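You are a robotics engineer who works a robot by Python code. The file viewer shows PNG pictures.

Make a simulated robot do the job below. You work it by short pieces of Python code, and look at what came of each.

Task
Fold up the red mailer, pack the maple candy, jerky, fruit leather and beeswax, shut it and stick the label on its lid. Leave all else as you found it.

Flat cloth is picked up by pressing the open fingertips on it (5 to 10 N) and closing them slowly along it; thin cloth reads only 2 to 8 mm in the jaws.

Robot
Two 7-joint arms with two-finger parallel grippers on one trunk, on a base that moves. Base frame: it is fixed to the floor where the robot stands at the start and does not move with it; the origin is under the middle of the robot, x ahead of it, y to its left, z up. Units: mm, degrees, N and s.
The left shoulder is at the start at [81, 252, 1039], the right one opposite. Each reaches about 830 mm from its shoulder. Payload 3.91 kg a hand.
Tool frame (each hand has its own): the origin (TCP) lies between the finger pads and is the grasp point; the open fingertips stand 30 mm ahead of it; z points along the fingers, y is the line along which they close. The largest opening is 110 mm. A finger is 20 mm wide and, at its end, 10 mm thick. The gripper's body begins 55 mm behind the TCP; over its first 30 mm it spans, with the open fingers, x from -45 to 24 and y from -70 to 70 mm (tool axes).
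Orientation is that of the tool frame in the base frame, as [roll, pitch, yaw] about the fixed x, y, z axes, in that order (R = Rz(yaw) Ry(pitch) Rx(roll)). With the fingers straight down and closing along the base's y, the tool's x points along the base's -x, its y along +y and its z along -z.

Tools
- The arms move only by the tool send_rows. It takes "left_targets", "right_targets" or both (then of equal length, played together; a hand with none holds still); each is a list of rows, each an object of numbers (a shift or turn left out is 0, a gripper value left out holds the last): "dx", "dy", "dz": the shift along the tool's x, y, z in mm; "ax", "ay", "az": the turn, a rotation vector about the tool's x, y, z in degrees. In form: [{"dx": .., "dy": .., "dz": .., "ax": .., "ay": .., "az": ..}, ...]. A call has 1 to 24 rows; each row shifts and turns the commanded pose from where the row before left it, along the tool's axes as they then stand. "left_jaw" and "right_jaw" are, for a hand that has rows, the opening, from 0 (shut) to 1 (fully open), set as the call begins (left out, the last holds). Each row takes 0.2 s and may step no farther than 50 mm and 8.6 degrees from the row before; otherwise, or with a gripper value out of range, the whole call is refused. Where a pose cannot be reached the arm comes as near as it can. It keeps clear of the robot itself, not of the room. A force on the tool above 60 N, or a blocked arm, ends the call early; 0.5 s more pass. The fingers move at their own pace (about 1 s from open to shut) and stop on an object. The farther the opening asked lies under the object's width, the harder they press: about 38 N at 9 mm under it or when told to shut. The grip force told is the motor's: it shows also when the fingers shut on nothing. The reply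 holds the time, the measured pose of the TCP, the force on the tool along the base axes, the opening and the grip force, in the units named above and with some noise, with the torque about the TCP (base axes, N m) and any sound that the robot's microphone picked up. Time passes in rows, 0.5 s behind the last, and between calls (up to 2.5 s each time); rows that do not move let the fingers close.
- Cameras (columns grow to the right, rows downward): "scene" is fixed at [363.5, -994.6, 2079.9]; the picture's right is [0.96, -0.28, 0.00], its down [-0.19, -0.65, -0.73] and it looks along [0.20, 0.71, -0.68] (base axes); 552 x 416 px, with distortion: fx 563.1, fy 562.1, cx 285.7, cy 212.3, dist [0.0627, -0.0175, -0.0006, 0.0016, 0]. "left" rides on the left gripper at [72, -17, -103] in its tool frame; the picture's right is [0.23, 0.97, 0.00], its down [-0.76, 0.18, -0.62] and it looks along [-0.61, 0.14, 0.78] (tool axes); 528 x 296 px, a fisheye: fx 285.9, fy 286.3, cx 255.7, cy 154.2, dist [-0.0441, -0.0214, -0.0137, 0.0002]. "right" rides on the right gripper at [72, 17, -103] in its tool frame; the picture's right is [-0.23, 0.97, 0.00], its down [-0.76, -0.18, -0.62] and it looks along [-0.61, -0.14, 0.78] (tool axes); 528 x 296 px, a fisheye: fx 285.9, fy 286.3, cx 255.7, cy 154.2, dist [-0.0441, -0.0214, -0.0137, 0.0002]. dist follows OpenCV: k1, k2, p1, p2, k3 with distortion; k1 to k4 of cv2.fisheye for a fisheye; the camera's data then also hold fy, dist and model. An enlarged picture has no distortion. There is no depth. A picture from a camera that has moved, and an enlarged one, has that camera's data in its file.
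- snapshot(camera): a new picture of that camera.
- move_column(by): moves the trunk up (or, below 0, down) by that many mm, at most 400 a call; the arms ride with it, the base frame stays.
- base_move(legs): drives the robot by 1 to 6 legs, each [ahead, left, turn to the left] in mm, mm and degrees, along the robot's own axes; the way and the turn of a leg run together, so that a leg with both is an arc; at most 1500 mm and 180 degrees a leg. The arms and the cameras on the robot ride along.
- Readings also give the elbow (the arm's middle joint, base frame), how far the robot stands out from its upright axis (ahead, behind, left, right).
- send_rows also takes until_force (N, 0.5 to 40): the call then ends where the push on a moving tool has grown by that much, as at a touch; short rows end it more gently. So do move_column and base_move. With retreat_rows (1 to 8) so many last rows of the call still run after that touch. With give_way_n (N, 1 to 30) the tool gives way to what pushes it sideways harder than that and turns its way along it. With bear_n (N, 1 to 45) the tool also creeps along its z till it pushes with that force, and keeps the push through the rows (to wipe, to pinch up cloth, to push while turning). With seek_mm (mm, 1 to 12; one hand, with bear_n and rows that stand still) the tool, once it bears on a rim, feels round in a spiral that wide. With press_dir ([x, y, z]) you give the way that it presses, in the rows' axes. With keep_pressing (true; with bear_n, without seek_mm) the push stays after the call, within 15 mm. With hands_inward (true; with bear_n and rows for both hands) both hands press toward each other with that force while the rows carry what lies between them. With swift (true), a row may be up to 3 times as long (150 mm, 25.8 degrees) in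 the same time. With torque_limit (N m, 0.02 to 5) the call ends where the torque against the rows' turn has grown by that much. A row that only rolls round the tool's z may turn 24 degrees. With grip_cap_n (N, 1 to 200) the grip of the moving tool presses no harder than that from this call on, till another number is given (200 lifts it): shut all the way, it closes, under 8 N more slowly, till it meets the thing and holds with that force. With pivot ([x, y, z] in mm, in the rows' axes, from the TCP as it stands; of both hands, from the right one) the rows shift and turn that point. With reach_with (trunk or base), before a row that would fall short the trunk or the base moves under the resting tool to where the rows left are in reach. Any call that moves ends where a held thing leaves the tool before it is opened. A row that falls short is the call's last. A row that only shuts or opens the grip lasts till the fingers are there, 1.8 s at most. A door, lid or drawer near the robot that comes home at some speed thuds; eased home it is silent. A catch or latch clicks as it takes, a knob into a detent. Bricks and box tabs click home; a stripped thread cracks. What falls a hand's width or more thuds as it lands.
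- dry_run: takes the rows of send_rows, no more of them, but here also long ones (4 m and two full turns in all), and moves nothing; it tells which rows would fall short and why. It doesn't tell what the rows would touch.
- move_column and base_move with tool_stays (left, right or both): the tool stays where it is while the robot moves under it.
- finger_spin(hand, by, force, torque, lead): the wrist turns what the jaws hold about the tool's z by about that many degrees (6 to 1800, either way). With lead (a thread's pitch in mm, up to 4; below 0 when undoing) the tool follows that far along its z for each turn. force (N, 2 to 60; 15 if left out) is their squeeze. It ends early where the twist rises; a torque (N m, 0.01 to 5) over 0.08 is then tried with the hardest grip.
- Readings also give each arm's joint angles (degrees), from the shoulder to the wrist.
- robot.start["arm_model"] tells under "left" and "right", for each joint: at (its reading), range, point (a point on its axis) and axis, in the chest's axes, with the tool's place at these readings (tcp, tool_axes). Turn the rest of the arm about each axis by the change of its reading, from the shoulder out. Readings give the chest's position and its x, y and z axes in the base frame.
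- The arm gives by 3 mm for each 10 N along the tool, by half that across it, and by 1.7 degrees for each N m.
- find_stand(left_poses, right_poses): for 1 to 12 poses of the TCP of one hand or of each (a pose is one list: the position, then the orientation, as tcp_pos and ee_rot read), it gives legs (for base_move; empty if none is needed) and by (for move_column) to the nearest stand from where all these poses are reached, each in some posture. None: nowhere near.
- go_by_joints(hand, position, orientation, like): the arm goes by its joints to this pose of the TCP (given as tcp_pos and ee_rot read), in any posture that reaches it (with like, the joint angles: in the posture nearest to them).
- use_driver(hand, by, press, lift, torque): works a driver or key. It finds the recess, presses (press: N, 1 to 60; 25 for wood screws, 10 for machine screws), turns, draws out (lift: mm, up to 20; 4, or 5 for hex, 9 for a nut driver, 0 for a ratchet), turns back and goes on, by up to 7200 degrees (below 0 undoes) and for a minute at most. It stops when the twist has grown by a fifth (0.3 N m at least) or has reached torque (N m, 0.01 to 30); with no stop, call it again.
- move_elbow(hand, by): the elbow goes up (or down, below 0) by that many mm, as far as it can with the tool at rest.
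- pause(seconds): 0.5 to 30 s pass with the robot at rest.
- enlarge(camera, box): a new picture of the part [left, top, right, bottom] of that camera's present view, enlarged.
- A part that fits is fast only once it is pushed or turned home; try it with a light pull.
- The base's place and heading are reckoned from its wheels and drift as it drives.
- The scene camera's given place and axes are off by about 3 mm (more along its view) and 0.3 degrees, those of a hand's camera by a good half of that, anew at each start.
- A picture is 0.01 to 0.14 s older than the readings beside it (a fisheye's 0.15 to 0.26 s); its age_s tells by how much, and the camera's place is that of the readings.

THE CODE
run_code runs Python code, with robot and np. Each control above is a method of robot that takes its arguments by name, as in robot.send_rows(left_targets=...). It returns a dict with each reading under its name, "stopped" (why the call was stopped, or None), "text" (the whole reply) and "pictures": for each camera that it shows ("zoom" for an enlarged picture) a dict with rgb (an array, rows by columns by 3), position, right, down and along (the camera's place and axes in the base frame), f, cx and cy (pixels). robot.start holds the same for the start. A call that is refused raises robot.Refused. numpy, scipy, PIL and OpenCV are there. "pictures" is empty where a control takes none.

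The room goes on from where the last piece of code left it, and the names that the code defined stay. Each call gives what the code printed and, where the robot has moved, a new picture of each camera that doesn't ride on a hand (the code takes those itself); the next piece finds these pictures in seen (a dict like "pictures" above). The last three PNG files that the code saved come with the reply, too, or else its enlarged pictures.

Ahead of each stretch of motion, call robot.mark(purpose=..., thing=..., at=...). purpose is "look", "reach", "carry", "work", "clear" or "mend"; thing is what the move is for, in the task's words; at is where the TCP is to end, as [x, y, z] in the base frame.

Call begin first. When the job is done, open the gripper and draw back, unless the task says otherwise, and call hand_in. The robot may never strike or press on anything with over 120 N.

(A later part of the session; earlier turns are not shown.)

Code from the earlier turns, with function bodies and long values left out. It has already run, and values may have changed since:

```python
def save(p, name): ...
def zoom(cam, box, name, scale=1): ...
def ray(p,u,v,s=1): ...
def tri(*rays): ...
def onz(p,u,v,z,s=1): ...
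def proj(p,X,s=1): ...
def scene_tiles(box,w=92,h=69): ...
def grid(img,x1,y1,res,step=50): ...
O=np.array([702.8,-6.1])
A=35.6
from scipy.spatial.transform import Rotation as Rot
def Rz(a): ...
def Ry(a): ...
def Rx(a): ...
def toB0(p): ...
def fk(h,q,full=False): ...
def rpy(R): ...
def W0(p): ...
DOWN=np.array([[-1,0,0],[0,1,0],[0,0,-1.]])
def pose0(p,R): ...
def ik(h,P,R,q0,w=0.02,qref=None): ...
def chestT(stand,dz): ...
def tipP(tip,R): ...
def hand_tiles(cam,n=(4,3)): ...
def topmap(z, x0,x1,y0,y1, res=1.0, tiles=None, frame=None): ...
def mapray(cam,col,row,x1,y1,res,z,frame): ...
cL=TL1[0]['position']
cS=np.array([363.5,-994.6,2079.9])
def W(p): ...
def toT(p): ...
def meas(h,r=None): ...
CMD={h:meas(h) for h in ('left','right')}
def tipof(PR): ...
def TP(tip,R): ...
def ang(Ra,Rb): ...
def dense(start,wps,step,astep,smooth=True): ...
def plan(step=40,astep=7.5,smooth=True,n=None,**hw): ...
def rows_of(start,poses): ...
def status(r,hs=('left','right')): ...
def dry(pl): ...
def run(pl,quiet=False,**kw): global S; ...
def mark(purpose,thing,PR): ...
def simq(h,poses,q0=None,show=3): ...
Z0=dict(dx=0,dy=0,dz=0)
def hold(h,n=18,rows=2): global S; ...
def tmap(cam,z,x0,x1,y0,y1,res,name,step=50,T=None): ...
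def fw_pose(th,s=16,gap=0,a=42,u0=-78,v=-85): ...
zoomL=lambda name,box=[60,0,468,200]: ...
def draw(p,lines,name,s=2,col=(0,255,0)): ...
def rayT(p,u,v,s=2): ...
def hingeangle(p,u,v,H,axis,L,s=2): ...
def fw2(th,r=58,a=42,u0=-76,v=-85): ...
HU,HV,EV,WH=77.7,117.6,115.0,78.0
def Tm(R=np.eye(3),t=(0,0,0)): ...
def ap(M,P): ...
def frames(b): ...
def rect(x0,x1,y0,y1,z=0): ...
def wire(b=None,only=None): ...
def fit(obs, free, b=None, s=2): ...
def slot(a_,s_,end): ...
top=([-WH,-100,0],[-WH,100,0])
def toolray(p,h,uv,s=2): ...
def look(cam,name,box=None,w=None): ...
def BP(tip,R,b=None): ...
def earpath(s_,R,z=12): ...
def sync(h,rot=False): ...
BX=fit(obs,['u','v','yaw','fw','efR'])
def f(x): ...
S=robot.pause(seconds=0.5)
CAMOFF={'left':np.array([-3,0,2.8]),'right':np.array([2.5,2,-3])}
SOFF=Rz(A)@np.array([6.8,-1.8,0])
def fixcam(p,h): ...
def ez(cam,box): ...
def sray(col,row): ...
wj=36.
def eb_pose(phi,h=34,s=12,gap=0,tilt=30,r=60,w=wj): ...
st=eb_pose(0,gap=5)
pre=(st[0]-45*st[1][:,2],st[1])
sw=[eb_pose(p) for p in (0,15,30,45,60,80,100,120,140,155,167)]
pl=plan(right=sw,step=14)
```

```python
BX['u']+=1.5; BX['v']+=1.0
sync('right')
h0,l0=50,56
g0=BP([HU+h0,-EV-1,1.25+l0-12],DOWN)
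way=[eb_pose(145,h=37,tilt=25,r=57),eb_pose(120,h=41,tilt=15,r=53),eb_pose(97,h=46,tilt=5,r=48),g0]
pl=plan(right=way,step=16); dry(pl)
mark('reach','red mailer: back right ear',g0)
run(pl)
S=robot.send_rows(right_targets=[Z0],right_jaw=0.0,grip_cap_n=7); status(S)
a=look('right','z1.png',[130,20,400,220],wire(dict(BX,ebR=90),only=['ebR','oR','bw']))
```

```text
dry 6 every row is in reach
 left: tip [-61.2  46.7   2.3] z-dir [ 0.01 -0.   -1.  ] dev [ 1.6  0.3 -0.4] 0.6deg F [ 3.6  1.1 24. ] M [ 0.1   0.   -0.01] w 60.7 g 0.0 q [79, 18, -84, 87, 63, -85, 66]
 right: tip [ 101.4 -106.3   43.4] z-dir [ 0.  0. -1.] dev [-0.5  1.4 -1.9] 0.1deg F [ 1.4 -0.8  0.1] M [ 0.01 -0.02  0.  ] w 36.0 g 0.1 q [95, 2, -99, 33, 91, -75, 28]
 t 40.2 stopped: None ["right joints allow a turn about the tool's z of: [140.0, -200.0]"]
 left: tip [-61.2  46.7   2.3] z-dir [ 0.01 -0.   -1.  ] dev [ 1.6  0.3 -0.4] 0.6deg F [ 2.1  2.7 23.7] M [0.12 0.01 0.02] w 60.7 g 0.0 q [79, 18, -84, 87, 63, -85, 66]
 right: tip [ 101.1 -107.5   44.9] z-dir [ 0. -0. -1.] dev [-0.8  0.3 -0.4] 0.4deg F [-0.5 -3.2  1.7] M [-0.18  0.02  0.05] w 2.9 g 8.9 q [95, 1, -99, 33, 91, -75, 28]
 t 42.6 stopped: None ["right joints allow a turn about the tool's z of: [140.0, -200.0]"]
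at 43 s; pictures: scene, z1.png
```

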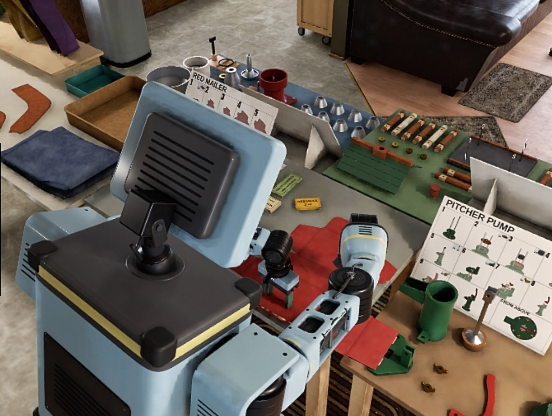

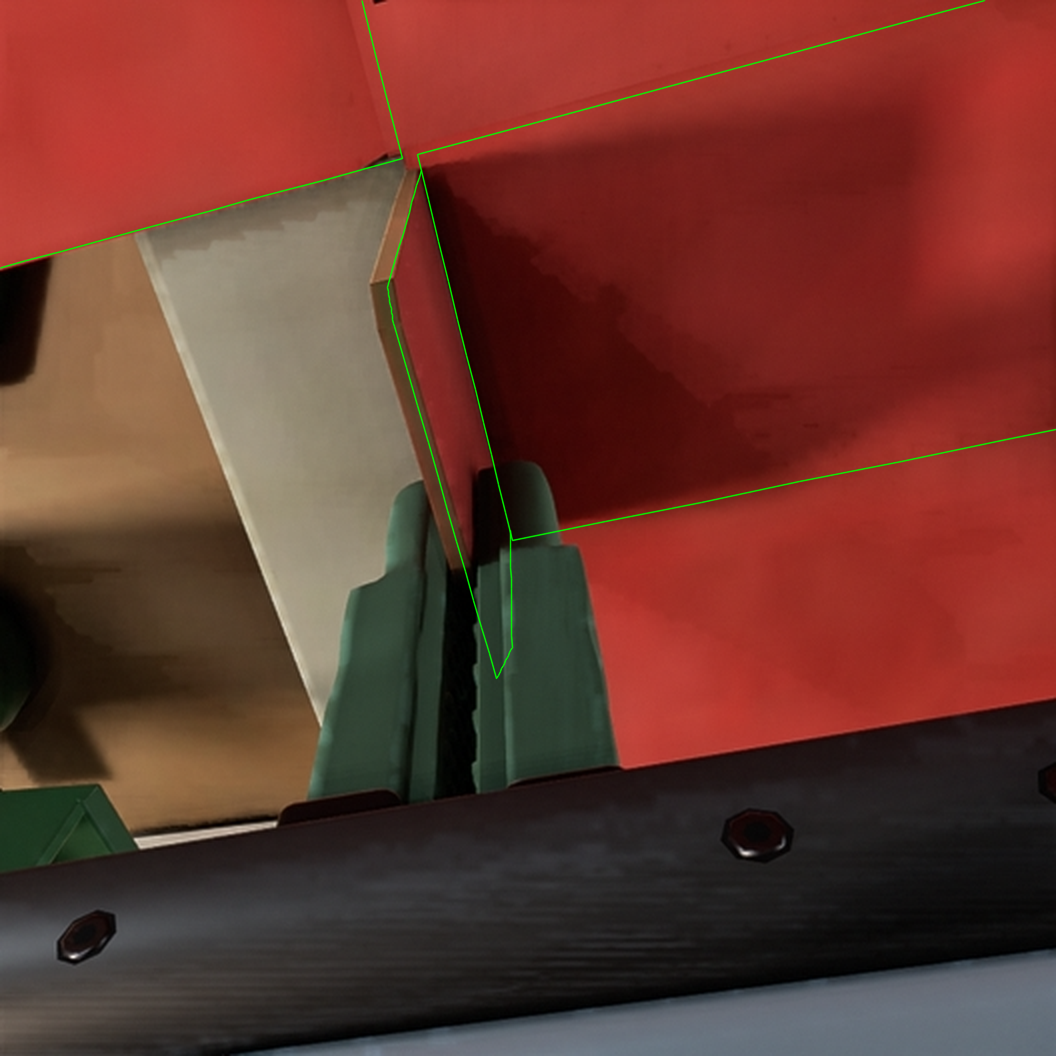

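```python
def bw_pose(th,h=h0,l=l0,d=12,v=-EV-2):
    t=np.radians(th)
    return BP([HU+h*np.cos(t)-l*np.sin(t),v,1.25+h*np.sin(t)+l*np.cos(t)-d],DOWN)
arc=[bw_pose(t) for t in range(8,89,8)]
pl=plan(right=arc,step=9); dry(pl)
mark('work','red mailer: back wall',arc[-1])
run(pl,until_force=14)
a=look('right','z1.png',None,wire(dict(BX,ebR=90,bw=88),only=['ebR','oR','bw','base']))
b=look('left','z2.png',None,wire(dict(BX,ebR=90,bw=88),only=['ebR','oL','bw','base','ebL']))
```

```text
dry 13 every row is in reach
 left: tip [-62.   45.1   4. ] z-dir [ 0.01  0.   -1.  ] dev [ 0.8 -1.3  1.3] 0.6deg F [ 1.5  0.7 25.2] M [ 0.14  0.01 -0.36] w 60.7 g 0.0 q [79, 18, -85, 87, 63, -85, 65]
 right: tip [  -1.  -115.7   43. ] z-dir [ 0.01  0.   -1.  ] dev [ 0.9 -0.7  1.8] 0.5deg F [ 2.8 -2.1  4.2] M [ 0.03 -0.17 -0.13] w 3.2 g 7.8 q [100, 21, -106, 79, 86, -70, 56]
 t 47.6 stopped: None ["right joints allow a turn about the tool's z of: [110.0, -220.0]"]
at 48 s; pictures: scene, z1.png, z2.png
```

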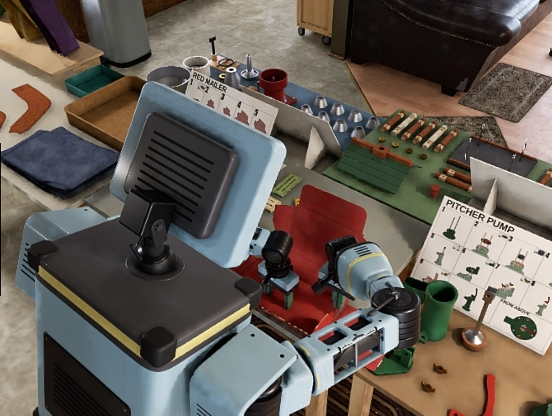

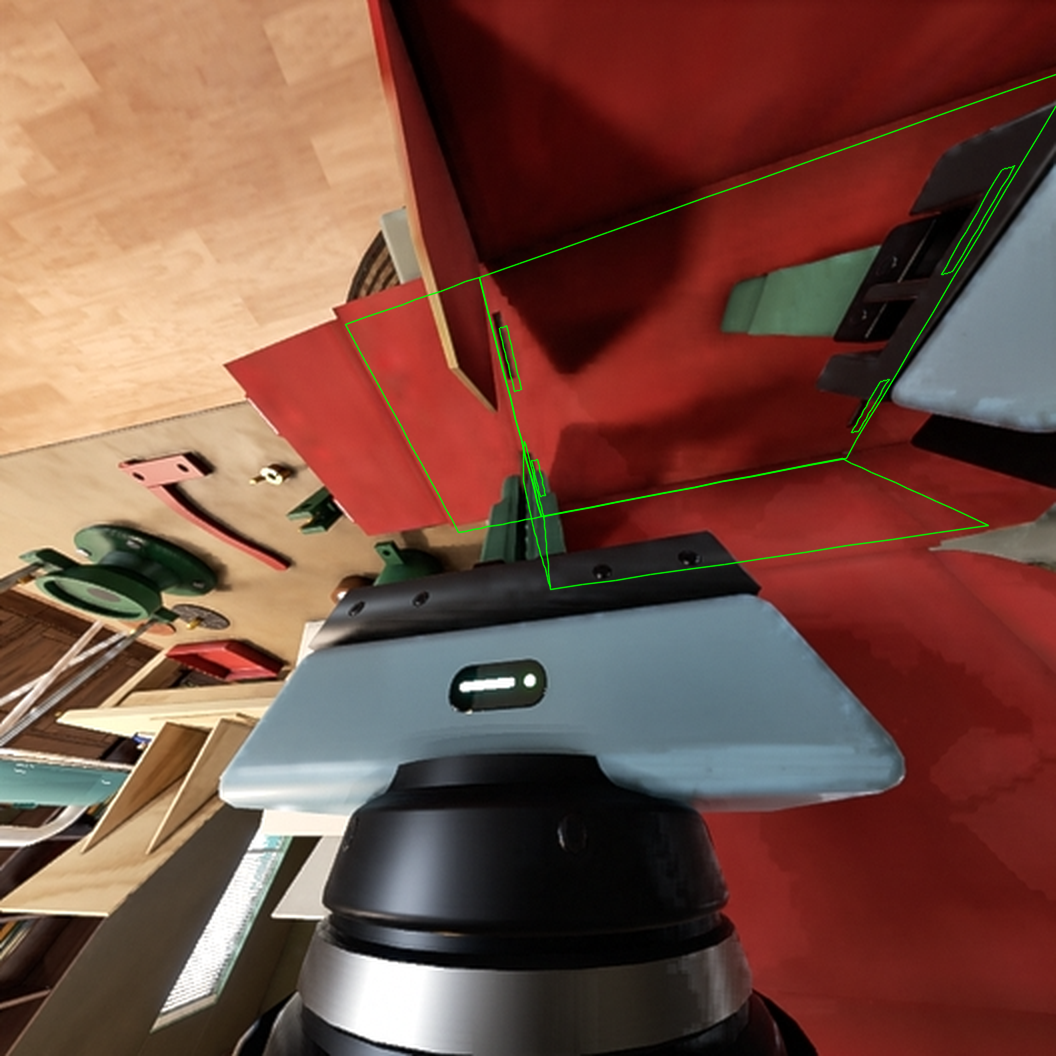

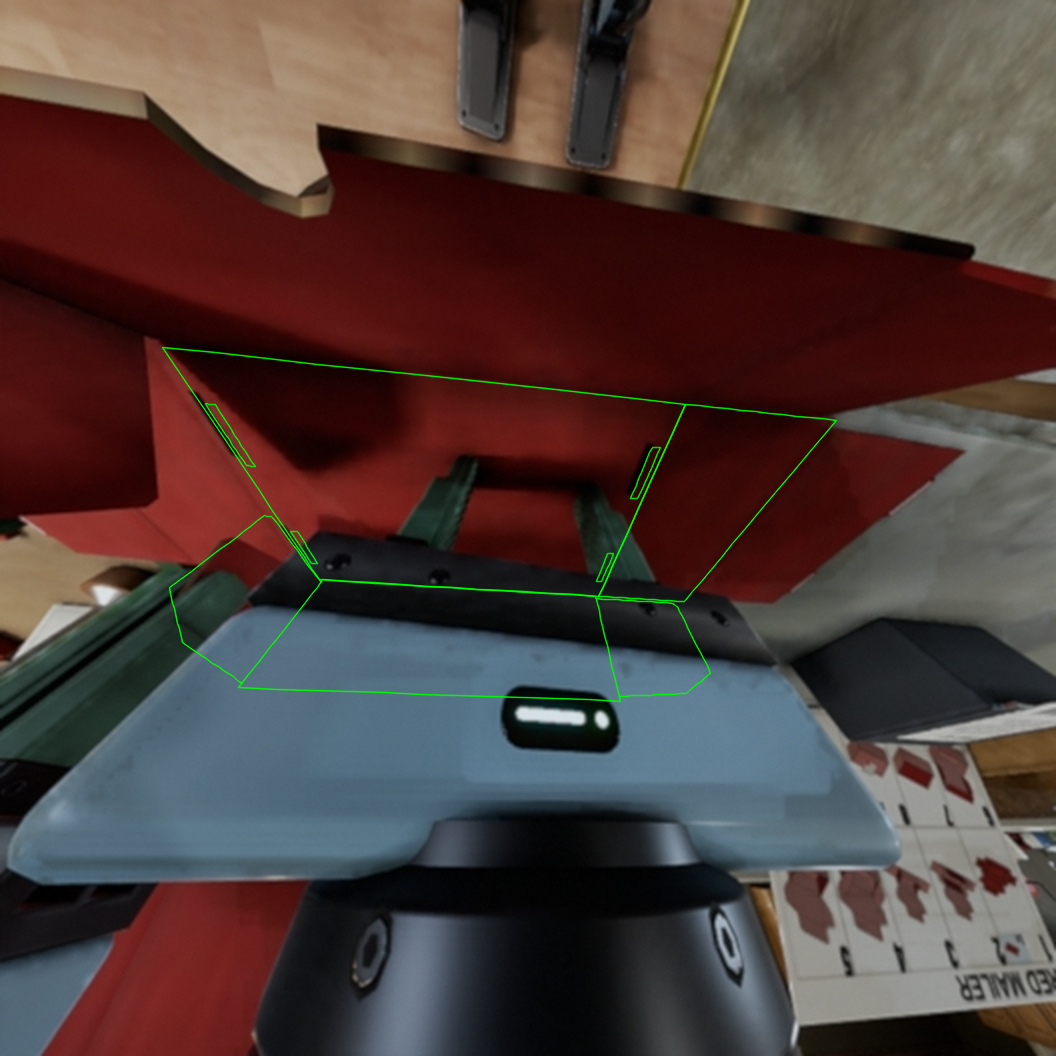

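```python
c=look('scene','z3.png',[255,170,395,340])
a2=look('right','z1.png',[180,40,480,220])
obs=[(a,'base',slot(-1,-1,56),(496,313)),(a,'base',slot(-1,-1,24),(510,379)),(a,'base',slot(1,1,56),(851,429)),(a,'iR',[-71,-77,1.25],(224,365)),(a,'iR',[71,-77,1.25],(371,535)),(a,'oR',[-HU,-79.2,1.25],(333,309)),
(b,'base',slot(-1,1,56),(652,446)),(b,'base',slot(-1,1,24),(630,494)),(b,'base',slot(-1,-1,56),(199,395)),(b,'iL',[-71,77,1.25],(964,452)),(b,'iL',[71,77,1.25],(774,602)),(b,'fw',[-WH,EV,0],(972,250)),(b,'fw',top,(600,184)),
(a,'bw',[WH,107,1.25],(930,549))]
BX.update(bw=70,ebR=90)
BX=fit(obs,['u','v','yaw','fw','bw'])
```

```text
{'u': -36.1, 'v': -2.2, 'yaw': 2.7, 'fw': 61.9, 'bw': 73.0} rms 0.92
at 48 s; pictures: z3.png, z1.png
```

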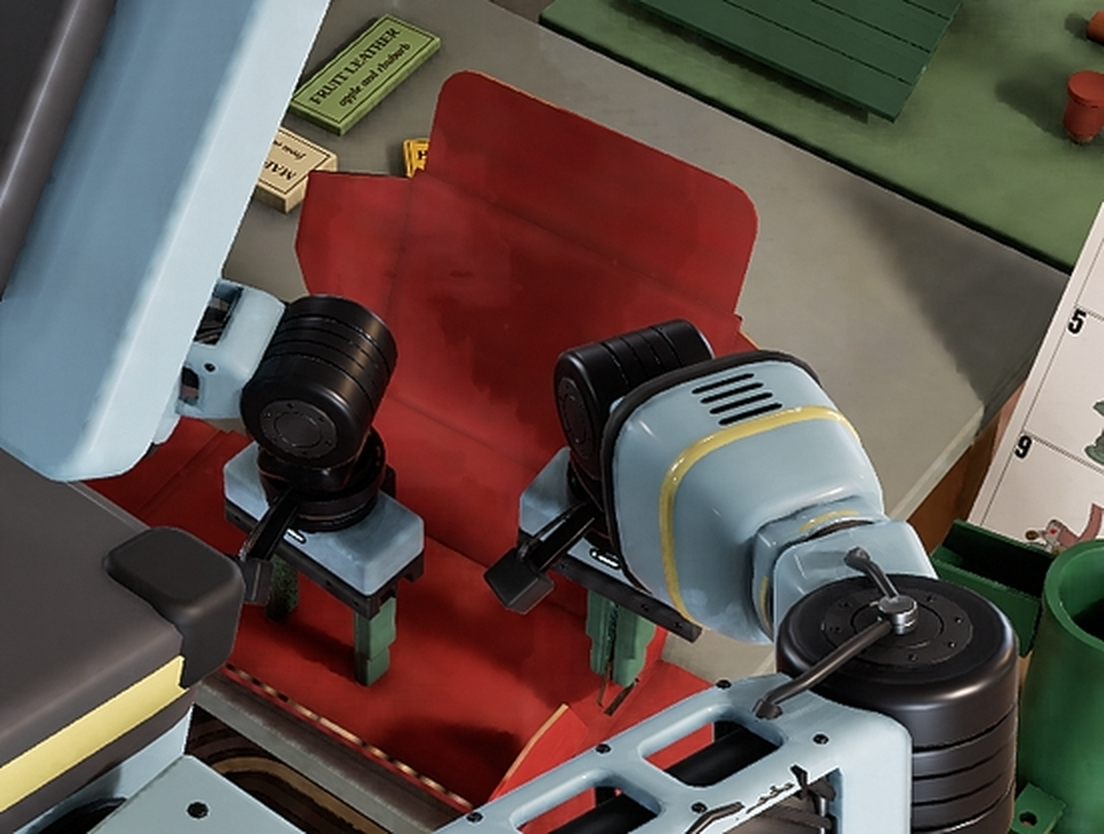

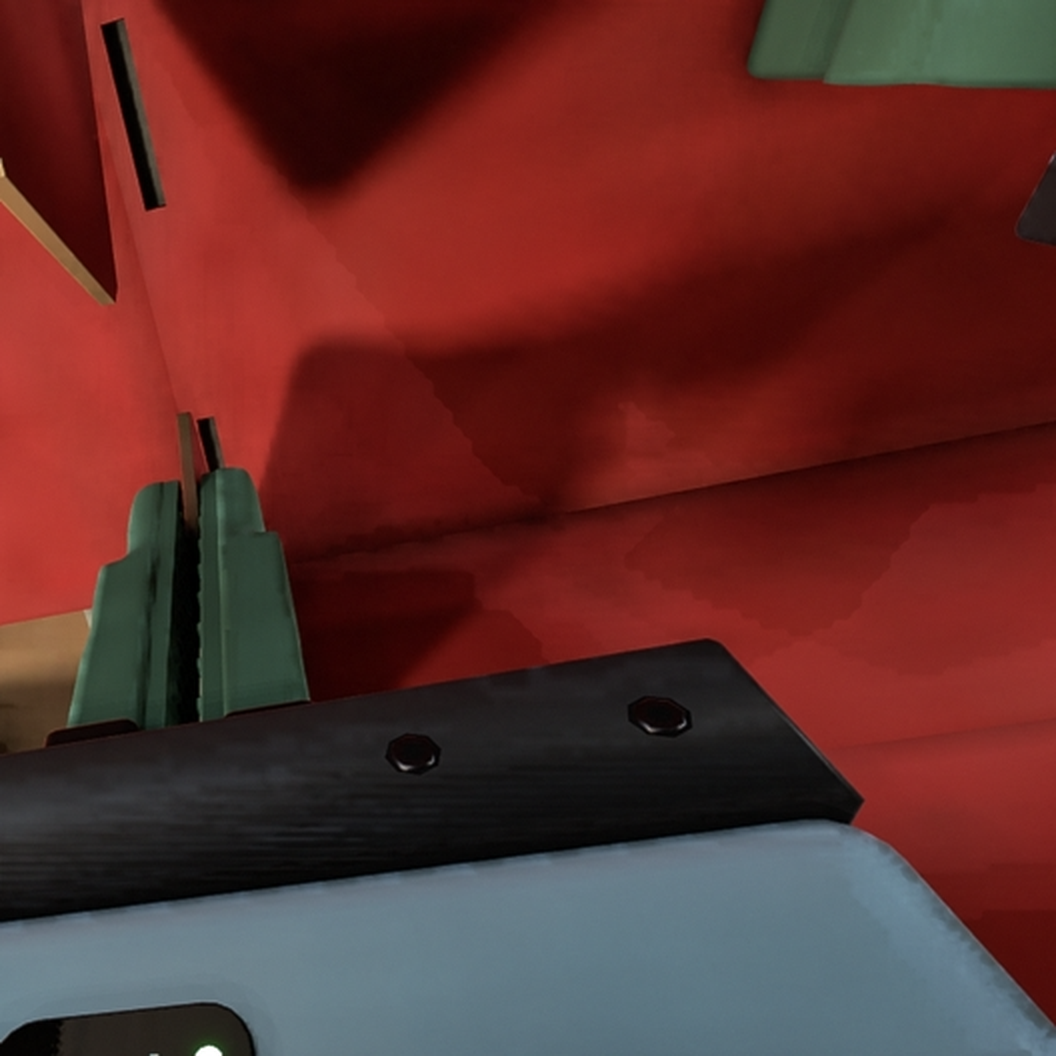

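```python
BX.update(lid=-15)
obs=[(c,'lid',[148,107.2,1.25],(415,172)),(c,'lid',[148,-107.2,1.25],(738,315)),(c,'tuck',([74,-80,0],[74,80,0]),(600,125)),(c,'dL',[117,70,0],(312,171))]
BX=fit(obs,['lid','tuck','dL'])
sync('right')
t=tipof(CMD['right'])
tg=TP(t+Rz(BX['yaw'])@np.array([5,0,0])+[0,0,3.5-t[2]],CMD['right'][1])
mark('work','red mailer: hold the back wall and base',tg)
run(plan(right=[tg],step=6))
hold('right',20,3)
a=look('right','z1.png'); b=look('left','z2.png'); c=look('scene','z3.png',[255,170,395,340])
```

```text
{'lid': -1.9, 'tuck': 2.6, 'dL': -0.3} rms 1.82
 left: tip [-62.1  45.1   4. ] z-dir [ 0.01 -0.   -1.  ] dev [ 0.7 -1.4  1.3] 0.6deg F [ 3.1  0.6 25.2] M [ 0.11 -0.02 -0.27] w 60.7 g 0.1 q [79, 18, -85, 86, 63, -84, 65]
 right: tip [   1.9 -116.2    7.1] z-dir [ 0. -0. -1.] dev [-1.9 -0.6  3.6] 0.5deg F [-5.1 -3.5  9.3] M [-0.02 -0.1  -0.19] w 3.5 g 8.6 q [96, 18, -108, 74, 86, -67, 54]
 t 49.4 stopped: None ["right joints allow a turn about the tool's z of: [120.0, -220.0]"]
 right: tip [   3.5 -116.     3.9] z-dir [ 0. -0. -1.] dev [-0.4 -0.4  0.4] 0.4deg F [-6.6 -6.  19.6] M [-0.07  0.05 -0.14] w 3.0 g 7.3 q [96, 18, -108, 73, 86, -67, 53]
 t 50.1 stopped: None ["right joints allow a turn about the tool's z of: [120.0, -220.0]"]
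at 50 s; pictures: scene, z1.png, z2.png, z3.png
```

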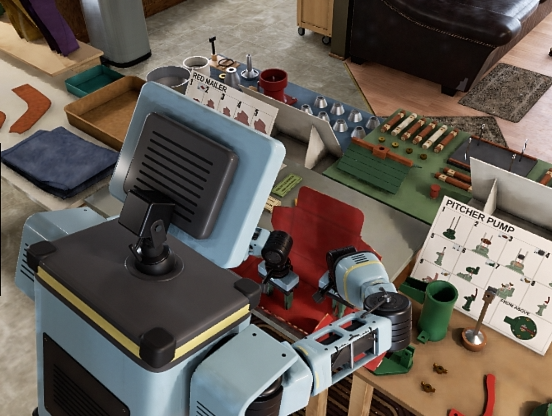

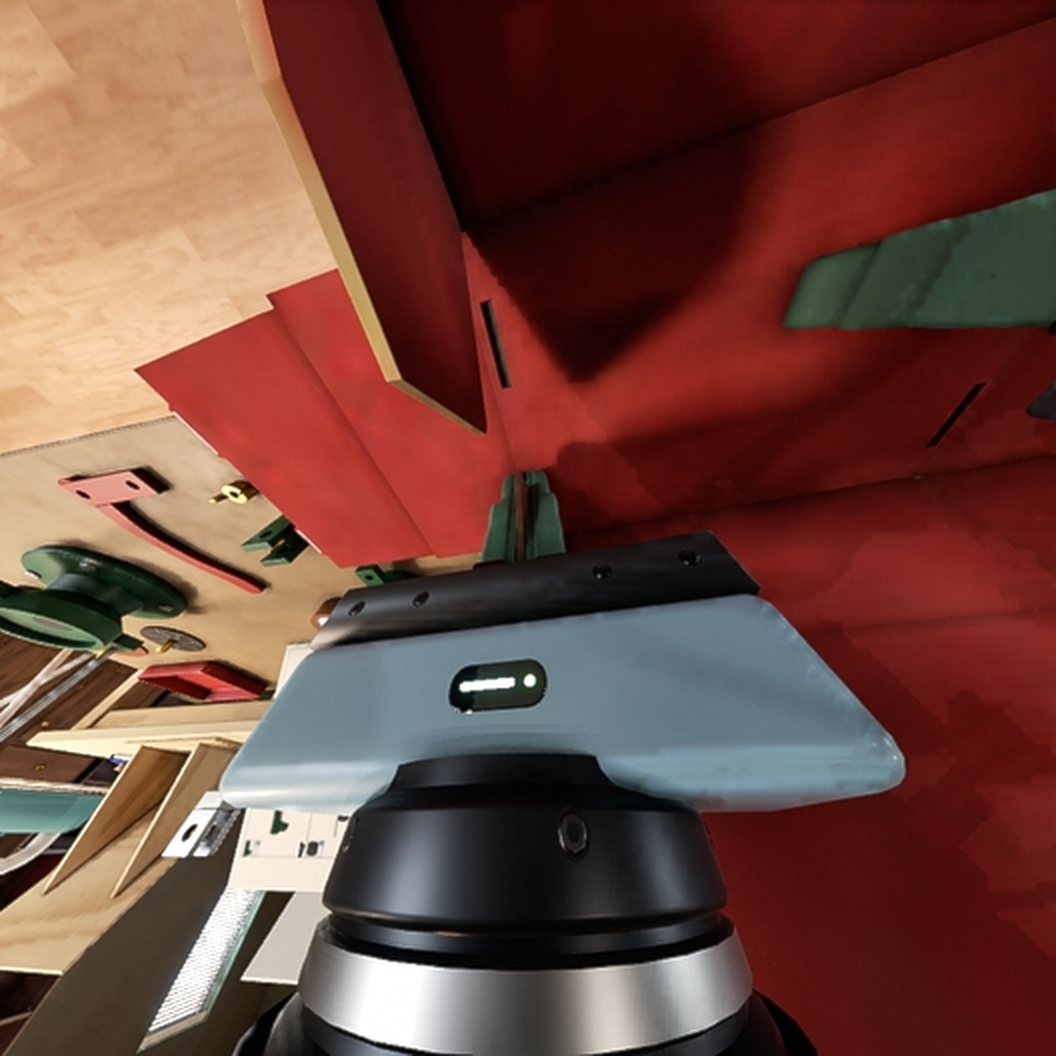

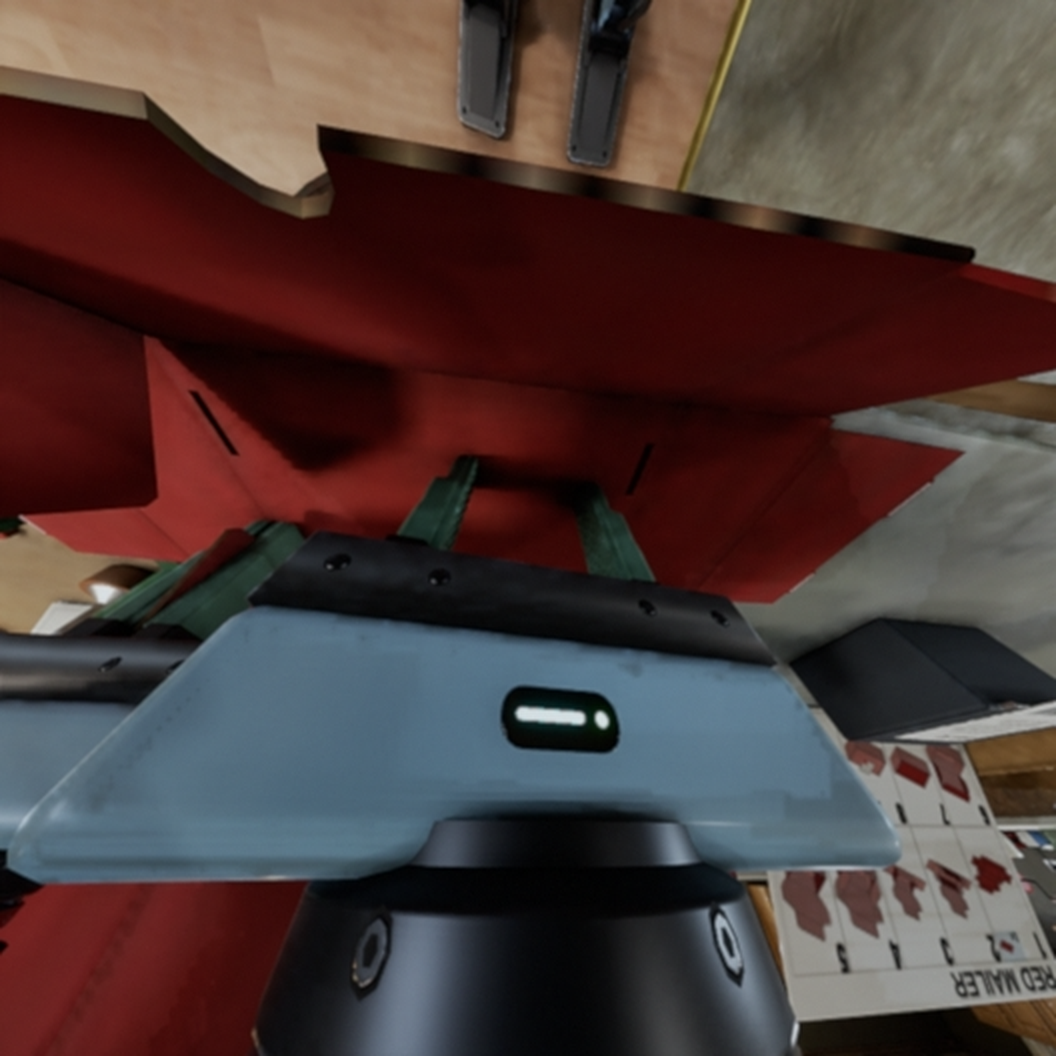

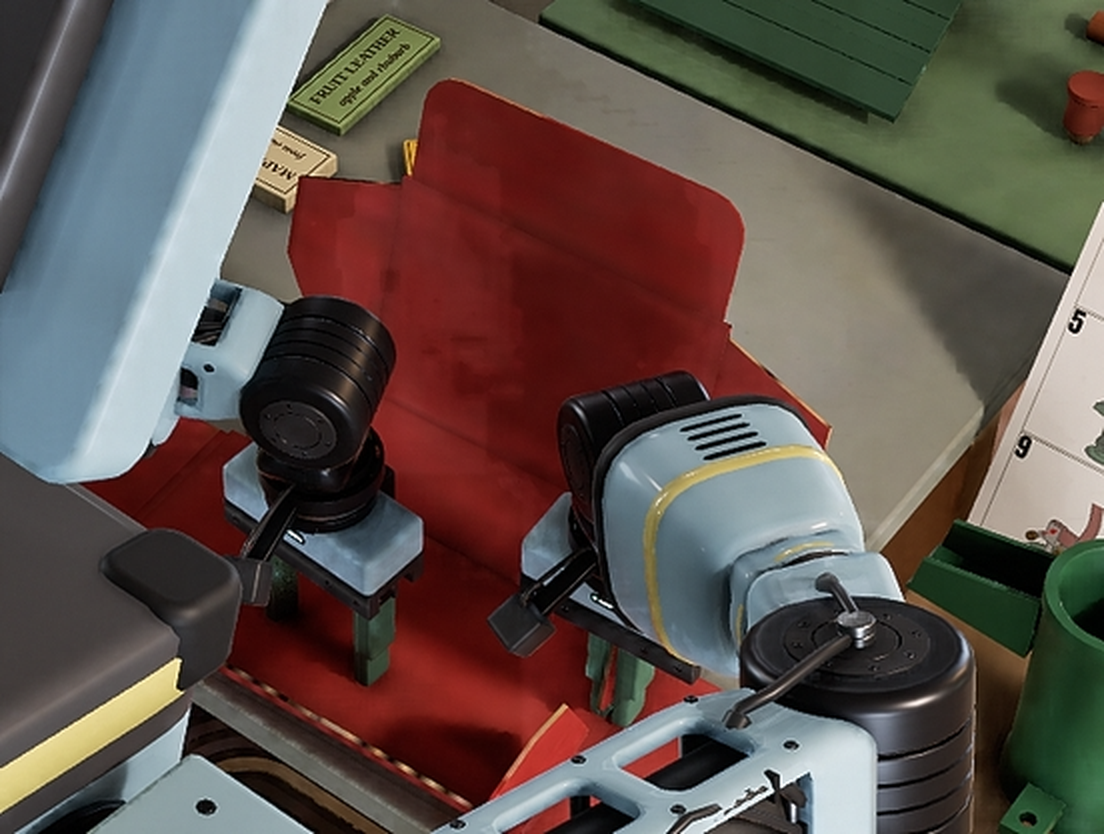

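```python
obs=[(a,'base',slot(-1,-1,56),(485,301)),(a,'base',slot(-1,-1,24),(505,387)),(a,'base',slot(1,1,24),(981,383)),(a,'base',slot(1,1,56),(930,447)),(a,'iR',[-71,-77,1.25],(135,370)),(a,'iR',[71,-77,1.25],(338,568)),(a,'oR',[-HU,-79.2,1.25],(267,294)),
(b,'base',slot(-1,1,56),(650,444)),(b,'base',slot(-1,1,24),(629,494)),(b,'base',slot(-1,-1,56),(194,392)),(b,'base',slot(-1,-1,24),(235,454)),(b,'iL',[-71,77,1.25],(962,452)),(b,'iL',[71,77,1.25],(773,602)),(b,'fw',[-WH,EV,0],(972,254)),(b,'fw',top,(600,186)),
(a,'efR',[-59,-72,0],(394,380)),(a,'efR',[-6,-72,0],(484,433)),(a,'efR',[-72.5,-47,0],(266,80)),(c,'lid',[148,107.2,1.25],(403,177)),(c,'lid',[148,-107.2,1.25],(729,323))]
BX.update(lid=-1.5,tuck=0,dL=0)
BX=fit(obs,['u','v','yaw','fw','bw','efR'])
def RL(tilt=0,lean=0,yaw=-90): return Ry(-lean)@Rx(-tilt)@Rz(yaw)@DOWN
m=meas('left'); CMD['left']=(m[0]+[0,0,-12],m[1])
w=[(m[0]+[0,0,14],m[1]),BP([-5,130,30],RL(8,0,-35)),BP([45,215,32],RL(25,0,-75)),BP([100,218,30],RL(30,0)),BP([116,200,28],RL(30,0)),BP([116,176,28],RL(30,0))]
pl=plan(left=w,step=24); dry(pl); _=simq('left',pl['left'],show=4)
```

```text
{'u': -35.5, 'v': -3.8, 'yaw': 2.9, 'fw': 62.2, 'bw': 76.0, 'efR': 86.1} rms 0.78
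dry 16 every row is in reach
0 left [-62.  45.  15.] [ 80.  18. -85.  88.  64. -85.  66.] e0.0 m30 elbow [-194.  323.  271.]
4 left [-49. 116.  30.] [ 81.  33. -83.  95.  70. -78.  33.] e0.0 m37 elbow [-216.  401.  290.]
8 left [-25. 188.  31.] [ 78.  45. -79.  93.  81. -66. -11.] e0.0 m49 elbow [-256.  463.  299.]
12 left [ 33. 218.  31.] [ 77.  42. -73.  72.  96. -66. -60.] e0.0 m49 elbow [-248.  447.  289.]
15 left [ 71. 178.  28.] [ 79.  31. -72.  58.  97. -67. -69.] e0.0 m48 elbow [-216.  396.  284.]
at 50 s; pictures: scene
```

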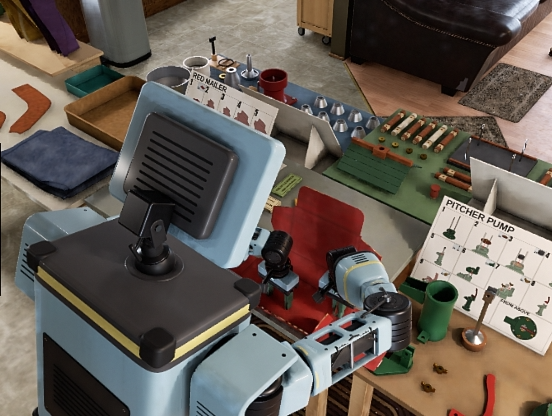

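```python
mark('reach','red mailer: back left ear',w[-1])
run(pl,left_jaw=0.0)
b=look('left','z2.png',None,wire(only=['ebL','bw','oL','dL','fw','efL']))
```

```text
left: tip [ 70.5 179.   26.4] z-dir [ 0.02 -0.5  -0.87] dev [-0.7  1.1 -1.6] 0.8deg F [0.6 0.  0.4] M [-0.   -0.02 -0.04] w 0.0 g 29.2 q [78, 31, -72, 58, 97, -67, -69]
 right: tip [   3.3 -115.2    3.6] z-dir [ 0.  0. -1.] dev [-0.6  0.3  0.1] 0.3deg F [-4.9 -4.5 18.3] M [-0.06  0.03 -0.09] w 3.0 g 8.3 q [96, 18, -108, 73, 86, -67, 53]
 t 53.9 stopped: None ["left joints allow a turn about the tool's z of: [100.0, -240.0]"]
at 54 s; pictures: scene, z2.png
```

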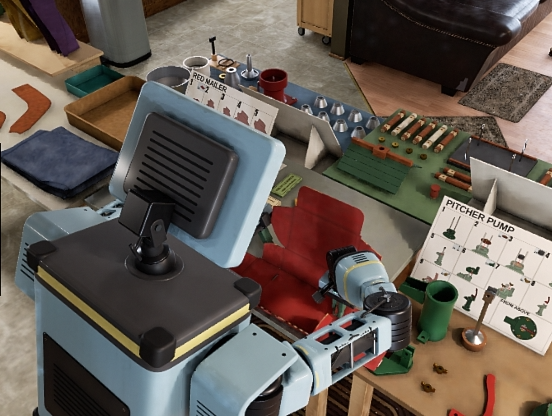

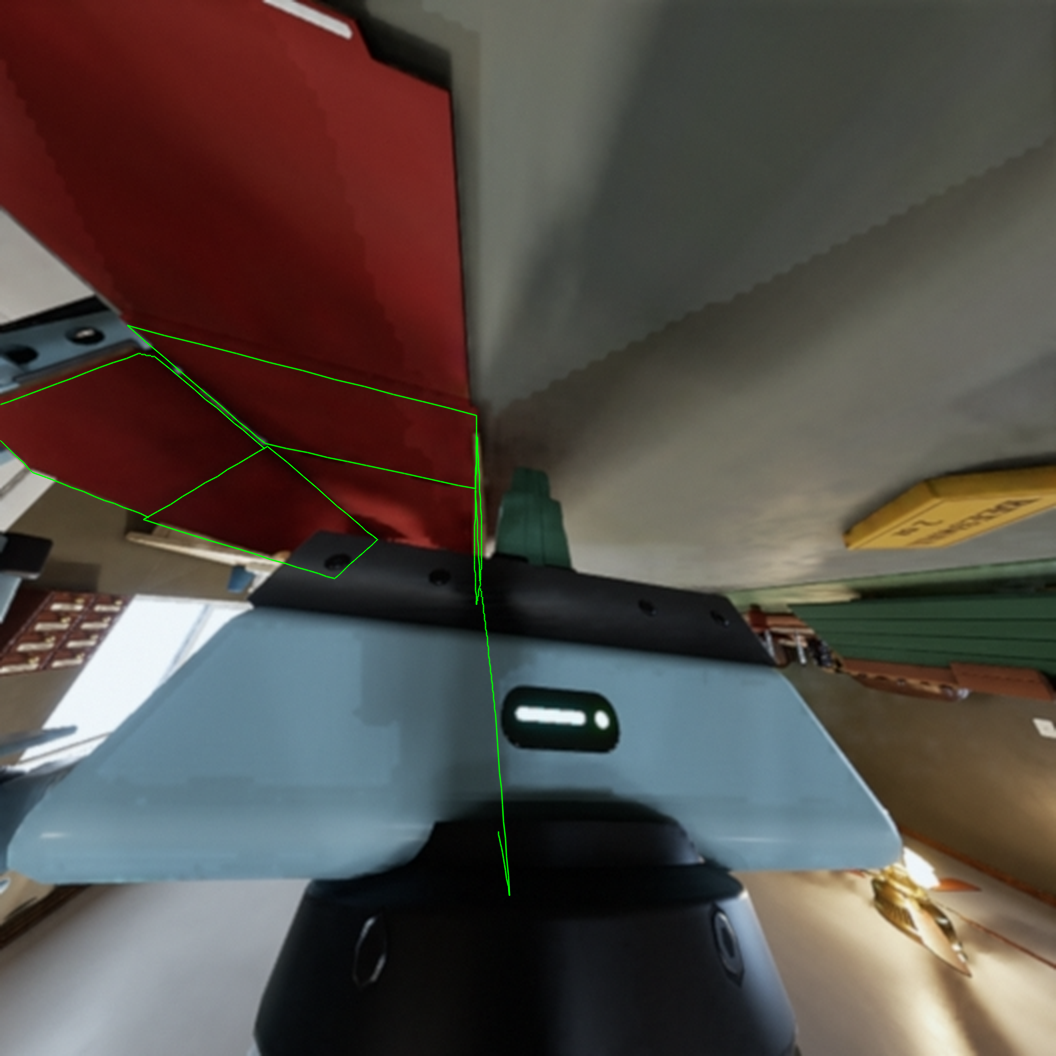

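```python
BX['v']+=1.5
sync('left')
sw=[BP([90,177,28],RL(30,5)),BP([65,174,28],RL(30,15)),BP([42,160,28],RL(28,20)),BP([28,135,29],RL(24,22)),BP([27,105,29],RL(19,24)),BP([38,81,29],RL(14,25)),BP([60,67,29],RL(10,25))]
pl=plan(left=sw,step=16); dry(pl)
mark('work','red mailer: back left ear',sw[-1])
run(pl)
a=look('right','z1.png'); b=look('left','z2.png',None,wire(dict(BX,ebL=165),only=['ebL','bw','oL','base']))
```

```text
dry 13 every row is in reach
 left: tip [18.9 68.7 28.6] z-dir [ 0.42 -0.15 -0.9 ] dev [-1.9  1.  -0.3] 0.4deg F [-0.9  0.1  0. ] M [-0.01  0.01 -0.04] w 0.0 g 29.2 q [76, 27, -82, 94, 42, -68, -18]
 right: tip [   3.6 -114.9    3.6] z-dir [ 0.  0. -1.] dev [-0.3  0.6  0.1] 0.3deg F [-5.3 -4.5 19.4] M [-0.06  0.08 -0.1 ] w 3.0 g 7.6 q [96, 18, -108, 73, 86, -67, 53]
 t 57.6 stopped: None ["left joints allow a turn about the tool's z of: [190.0, -240.0]"]
at 58 s; pictures: scene, z1.png, z2.png
```

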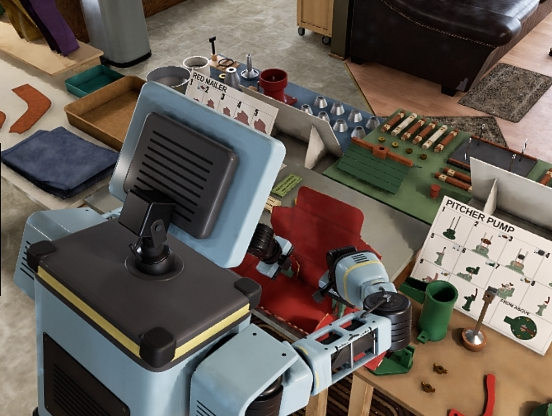

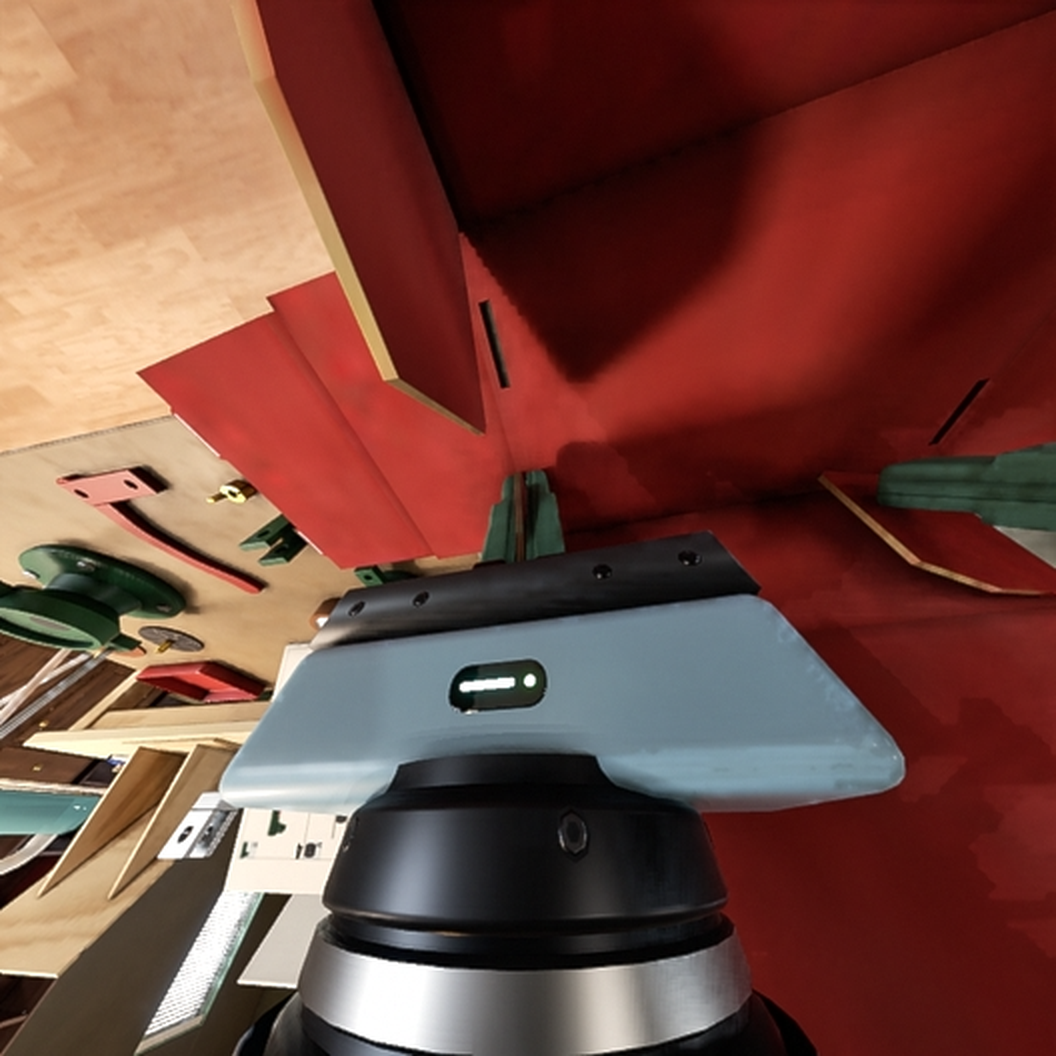

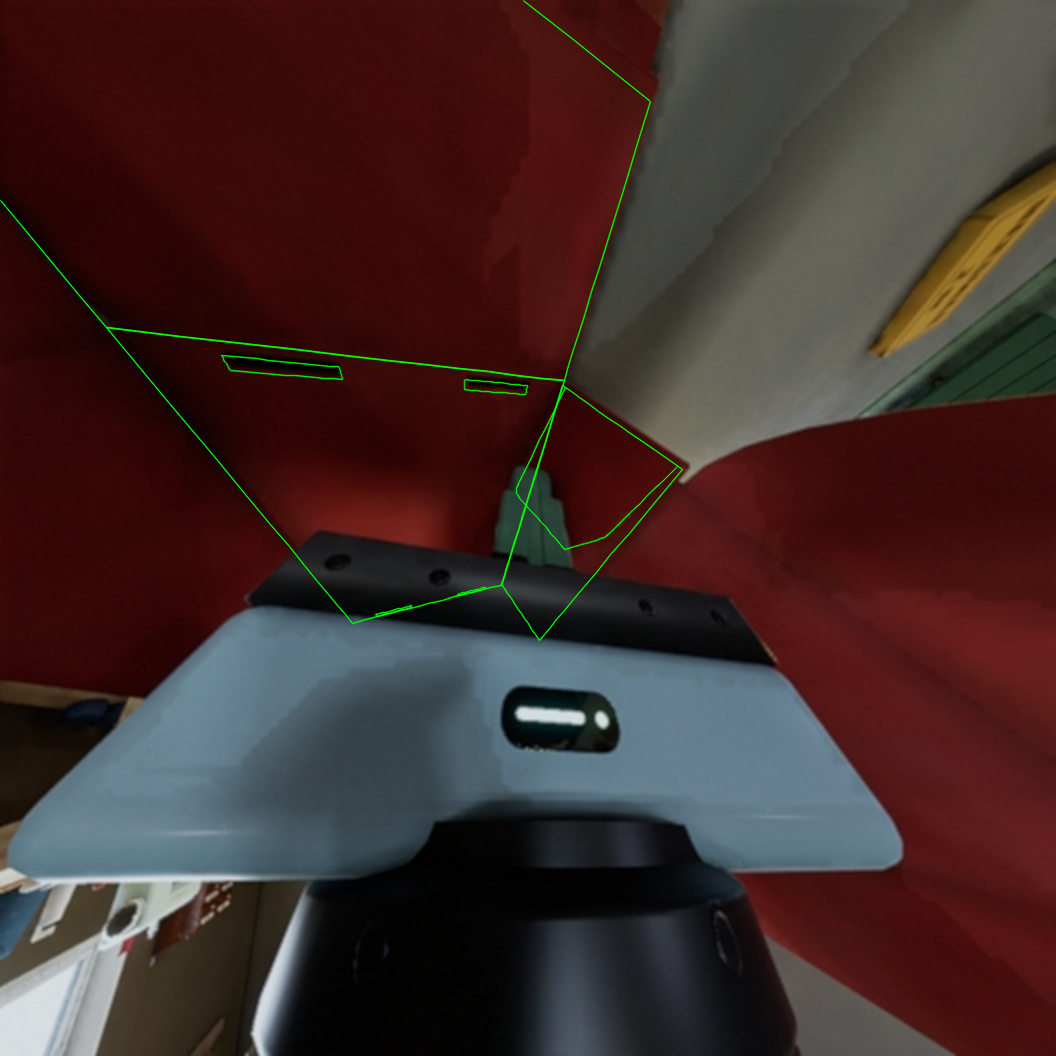

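```python
Rfe=RL(10,8)
w=[BP([40,82,29],RL(14,22)),BP([26,108,29],RL(16,18)),BP([5,150,29],RL(15,14)),BP([-60,208,25],RL(12,8)),BP([-112,211,18],Rfe),BP([-127,192,14],Rfe),BP([-124,168,13],Rfe)]
sw=[BP([u,v,13],Rfe) for u,v in [(-92,169),(-66,165),(-45,150),(-34,127),(-33,102),(-42,79),(-56,62)]]
pl=plan(left=w,step=24); dry(pl)
mark('reach','red mailer: front left ear',w[-1]); run(pl,quiet=True)
a=look('right','z3.png'); 
mark('work','red mailer: front left ear',sw[-1])
run(plan(left=sw,step=17))
a=look('right','z1.png'); b=look('left','z2.png',None,wire(dict(BX,efL=165,ebL=86),only=['ebL','efL','fw','bw','oL','base']))
```

```text
dry 13 every row is in reach
 left: tip [-94.5  57.7  14. ] z-dir [ 0.14 -0.17 -0.98] dev [0.4 0.9 1. ] 0.8deg F [ 0.8 -1.1  0.3] M [-0.04 -0.02  0.03] w 0.0 g 28.6 q [72, 29, -81, 105, 54, -78, -12]
 right: tip [   3.3 -114.8    3.3] z-dir [ 0. -0. -1.] dev [-0.5  0.7 -0.2] 0.4deg F [-3.5 -2.7 19. ] M [-0.04  0.17 -0.17] w 3.0 g 7.5 q [96, 18, -107, 73, 86, -67, 53]
 t 64.0 stopped: None ["left joints allow a turn about the tool's z of: [190.0, -230.0]"]
at 64 s; pictures: scene, z3.png, z1.png, z2.png
```

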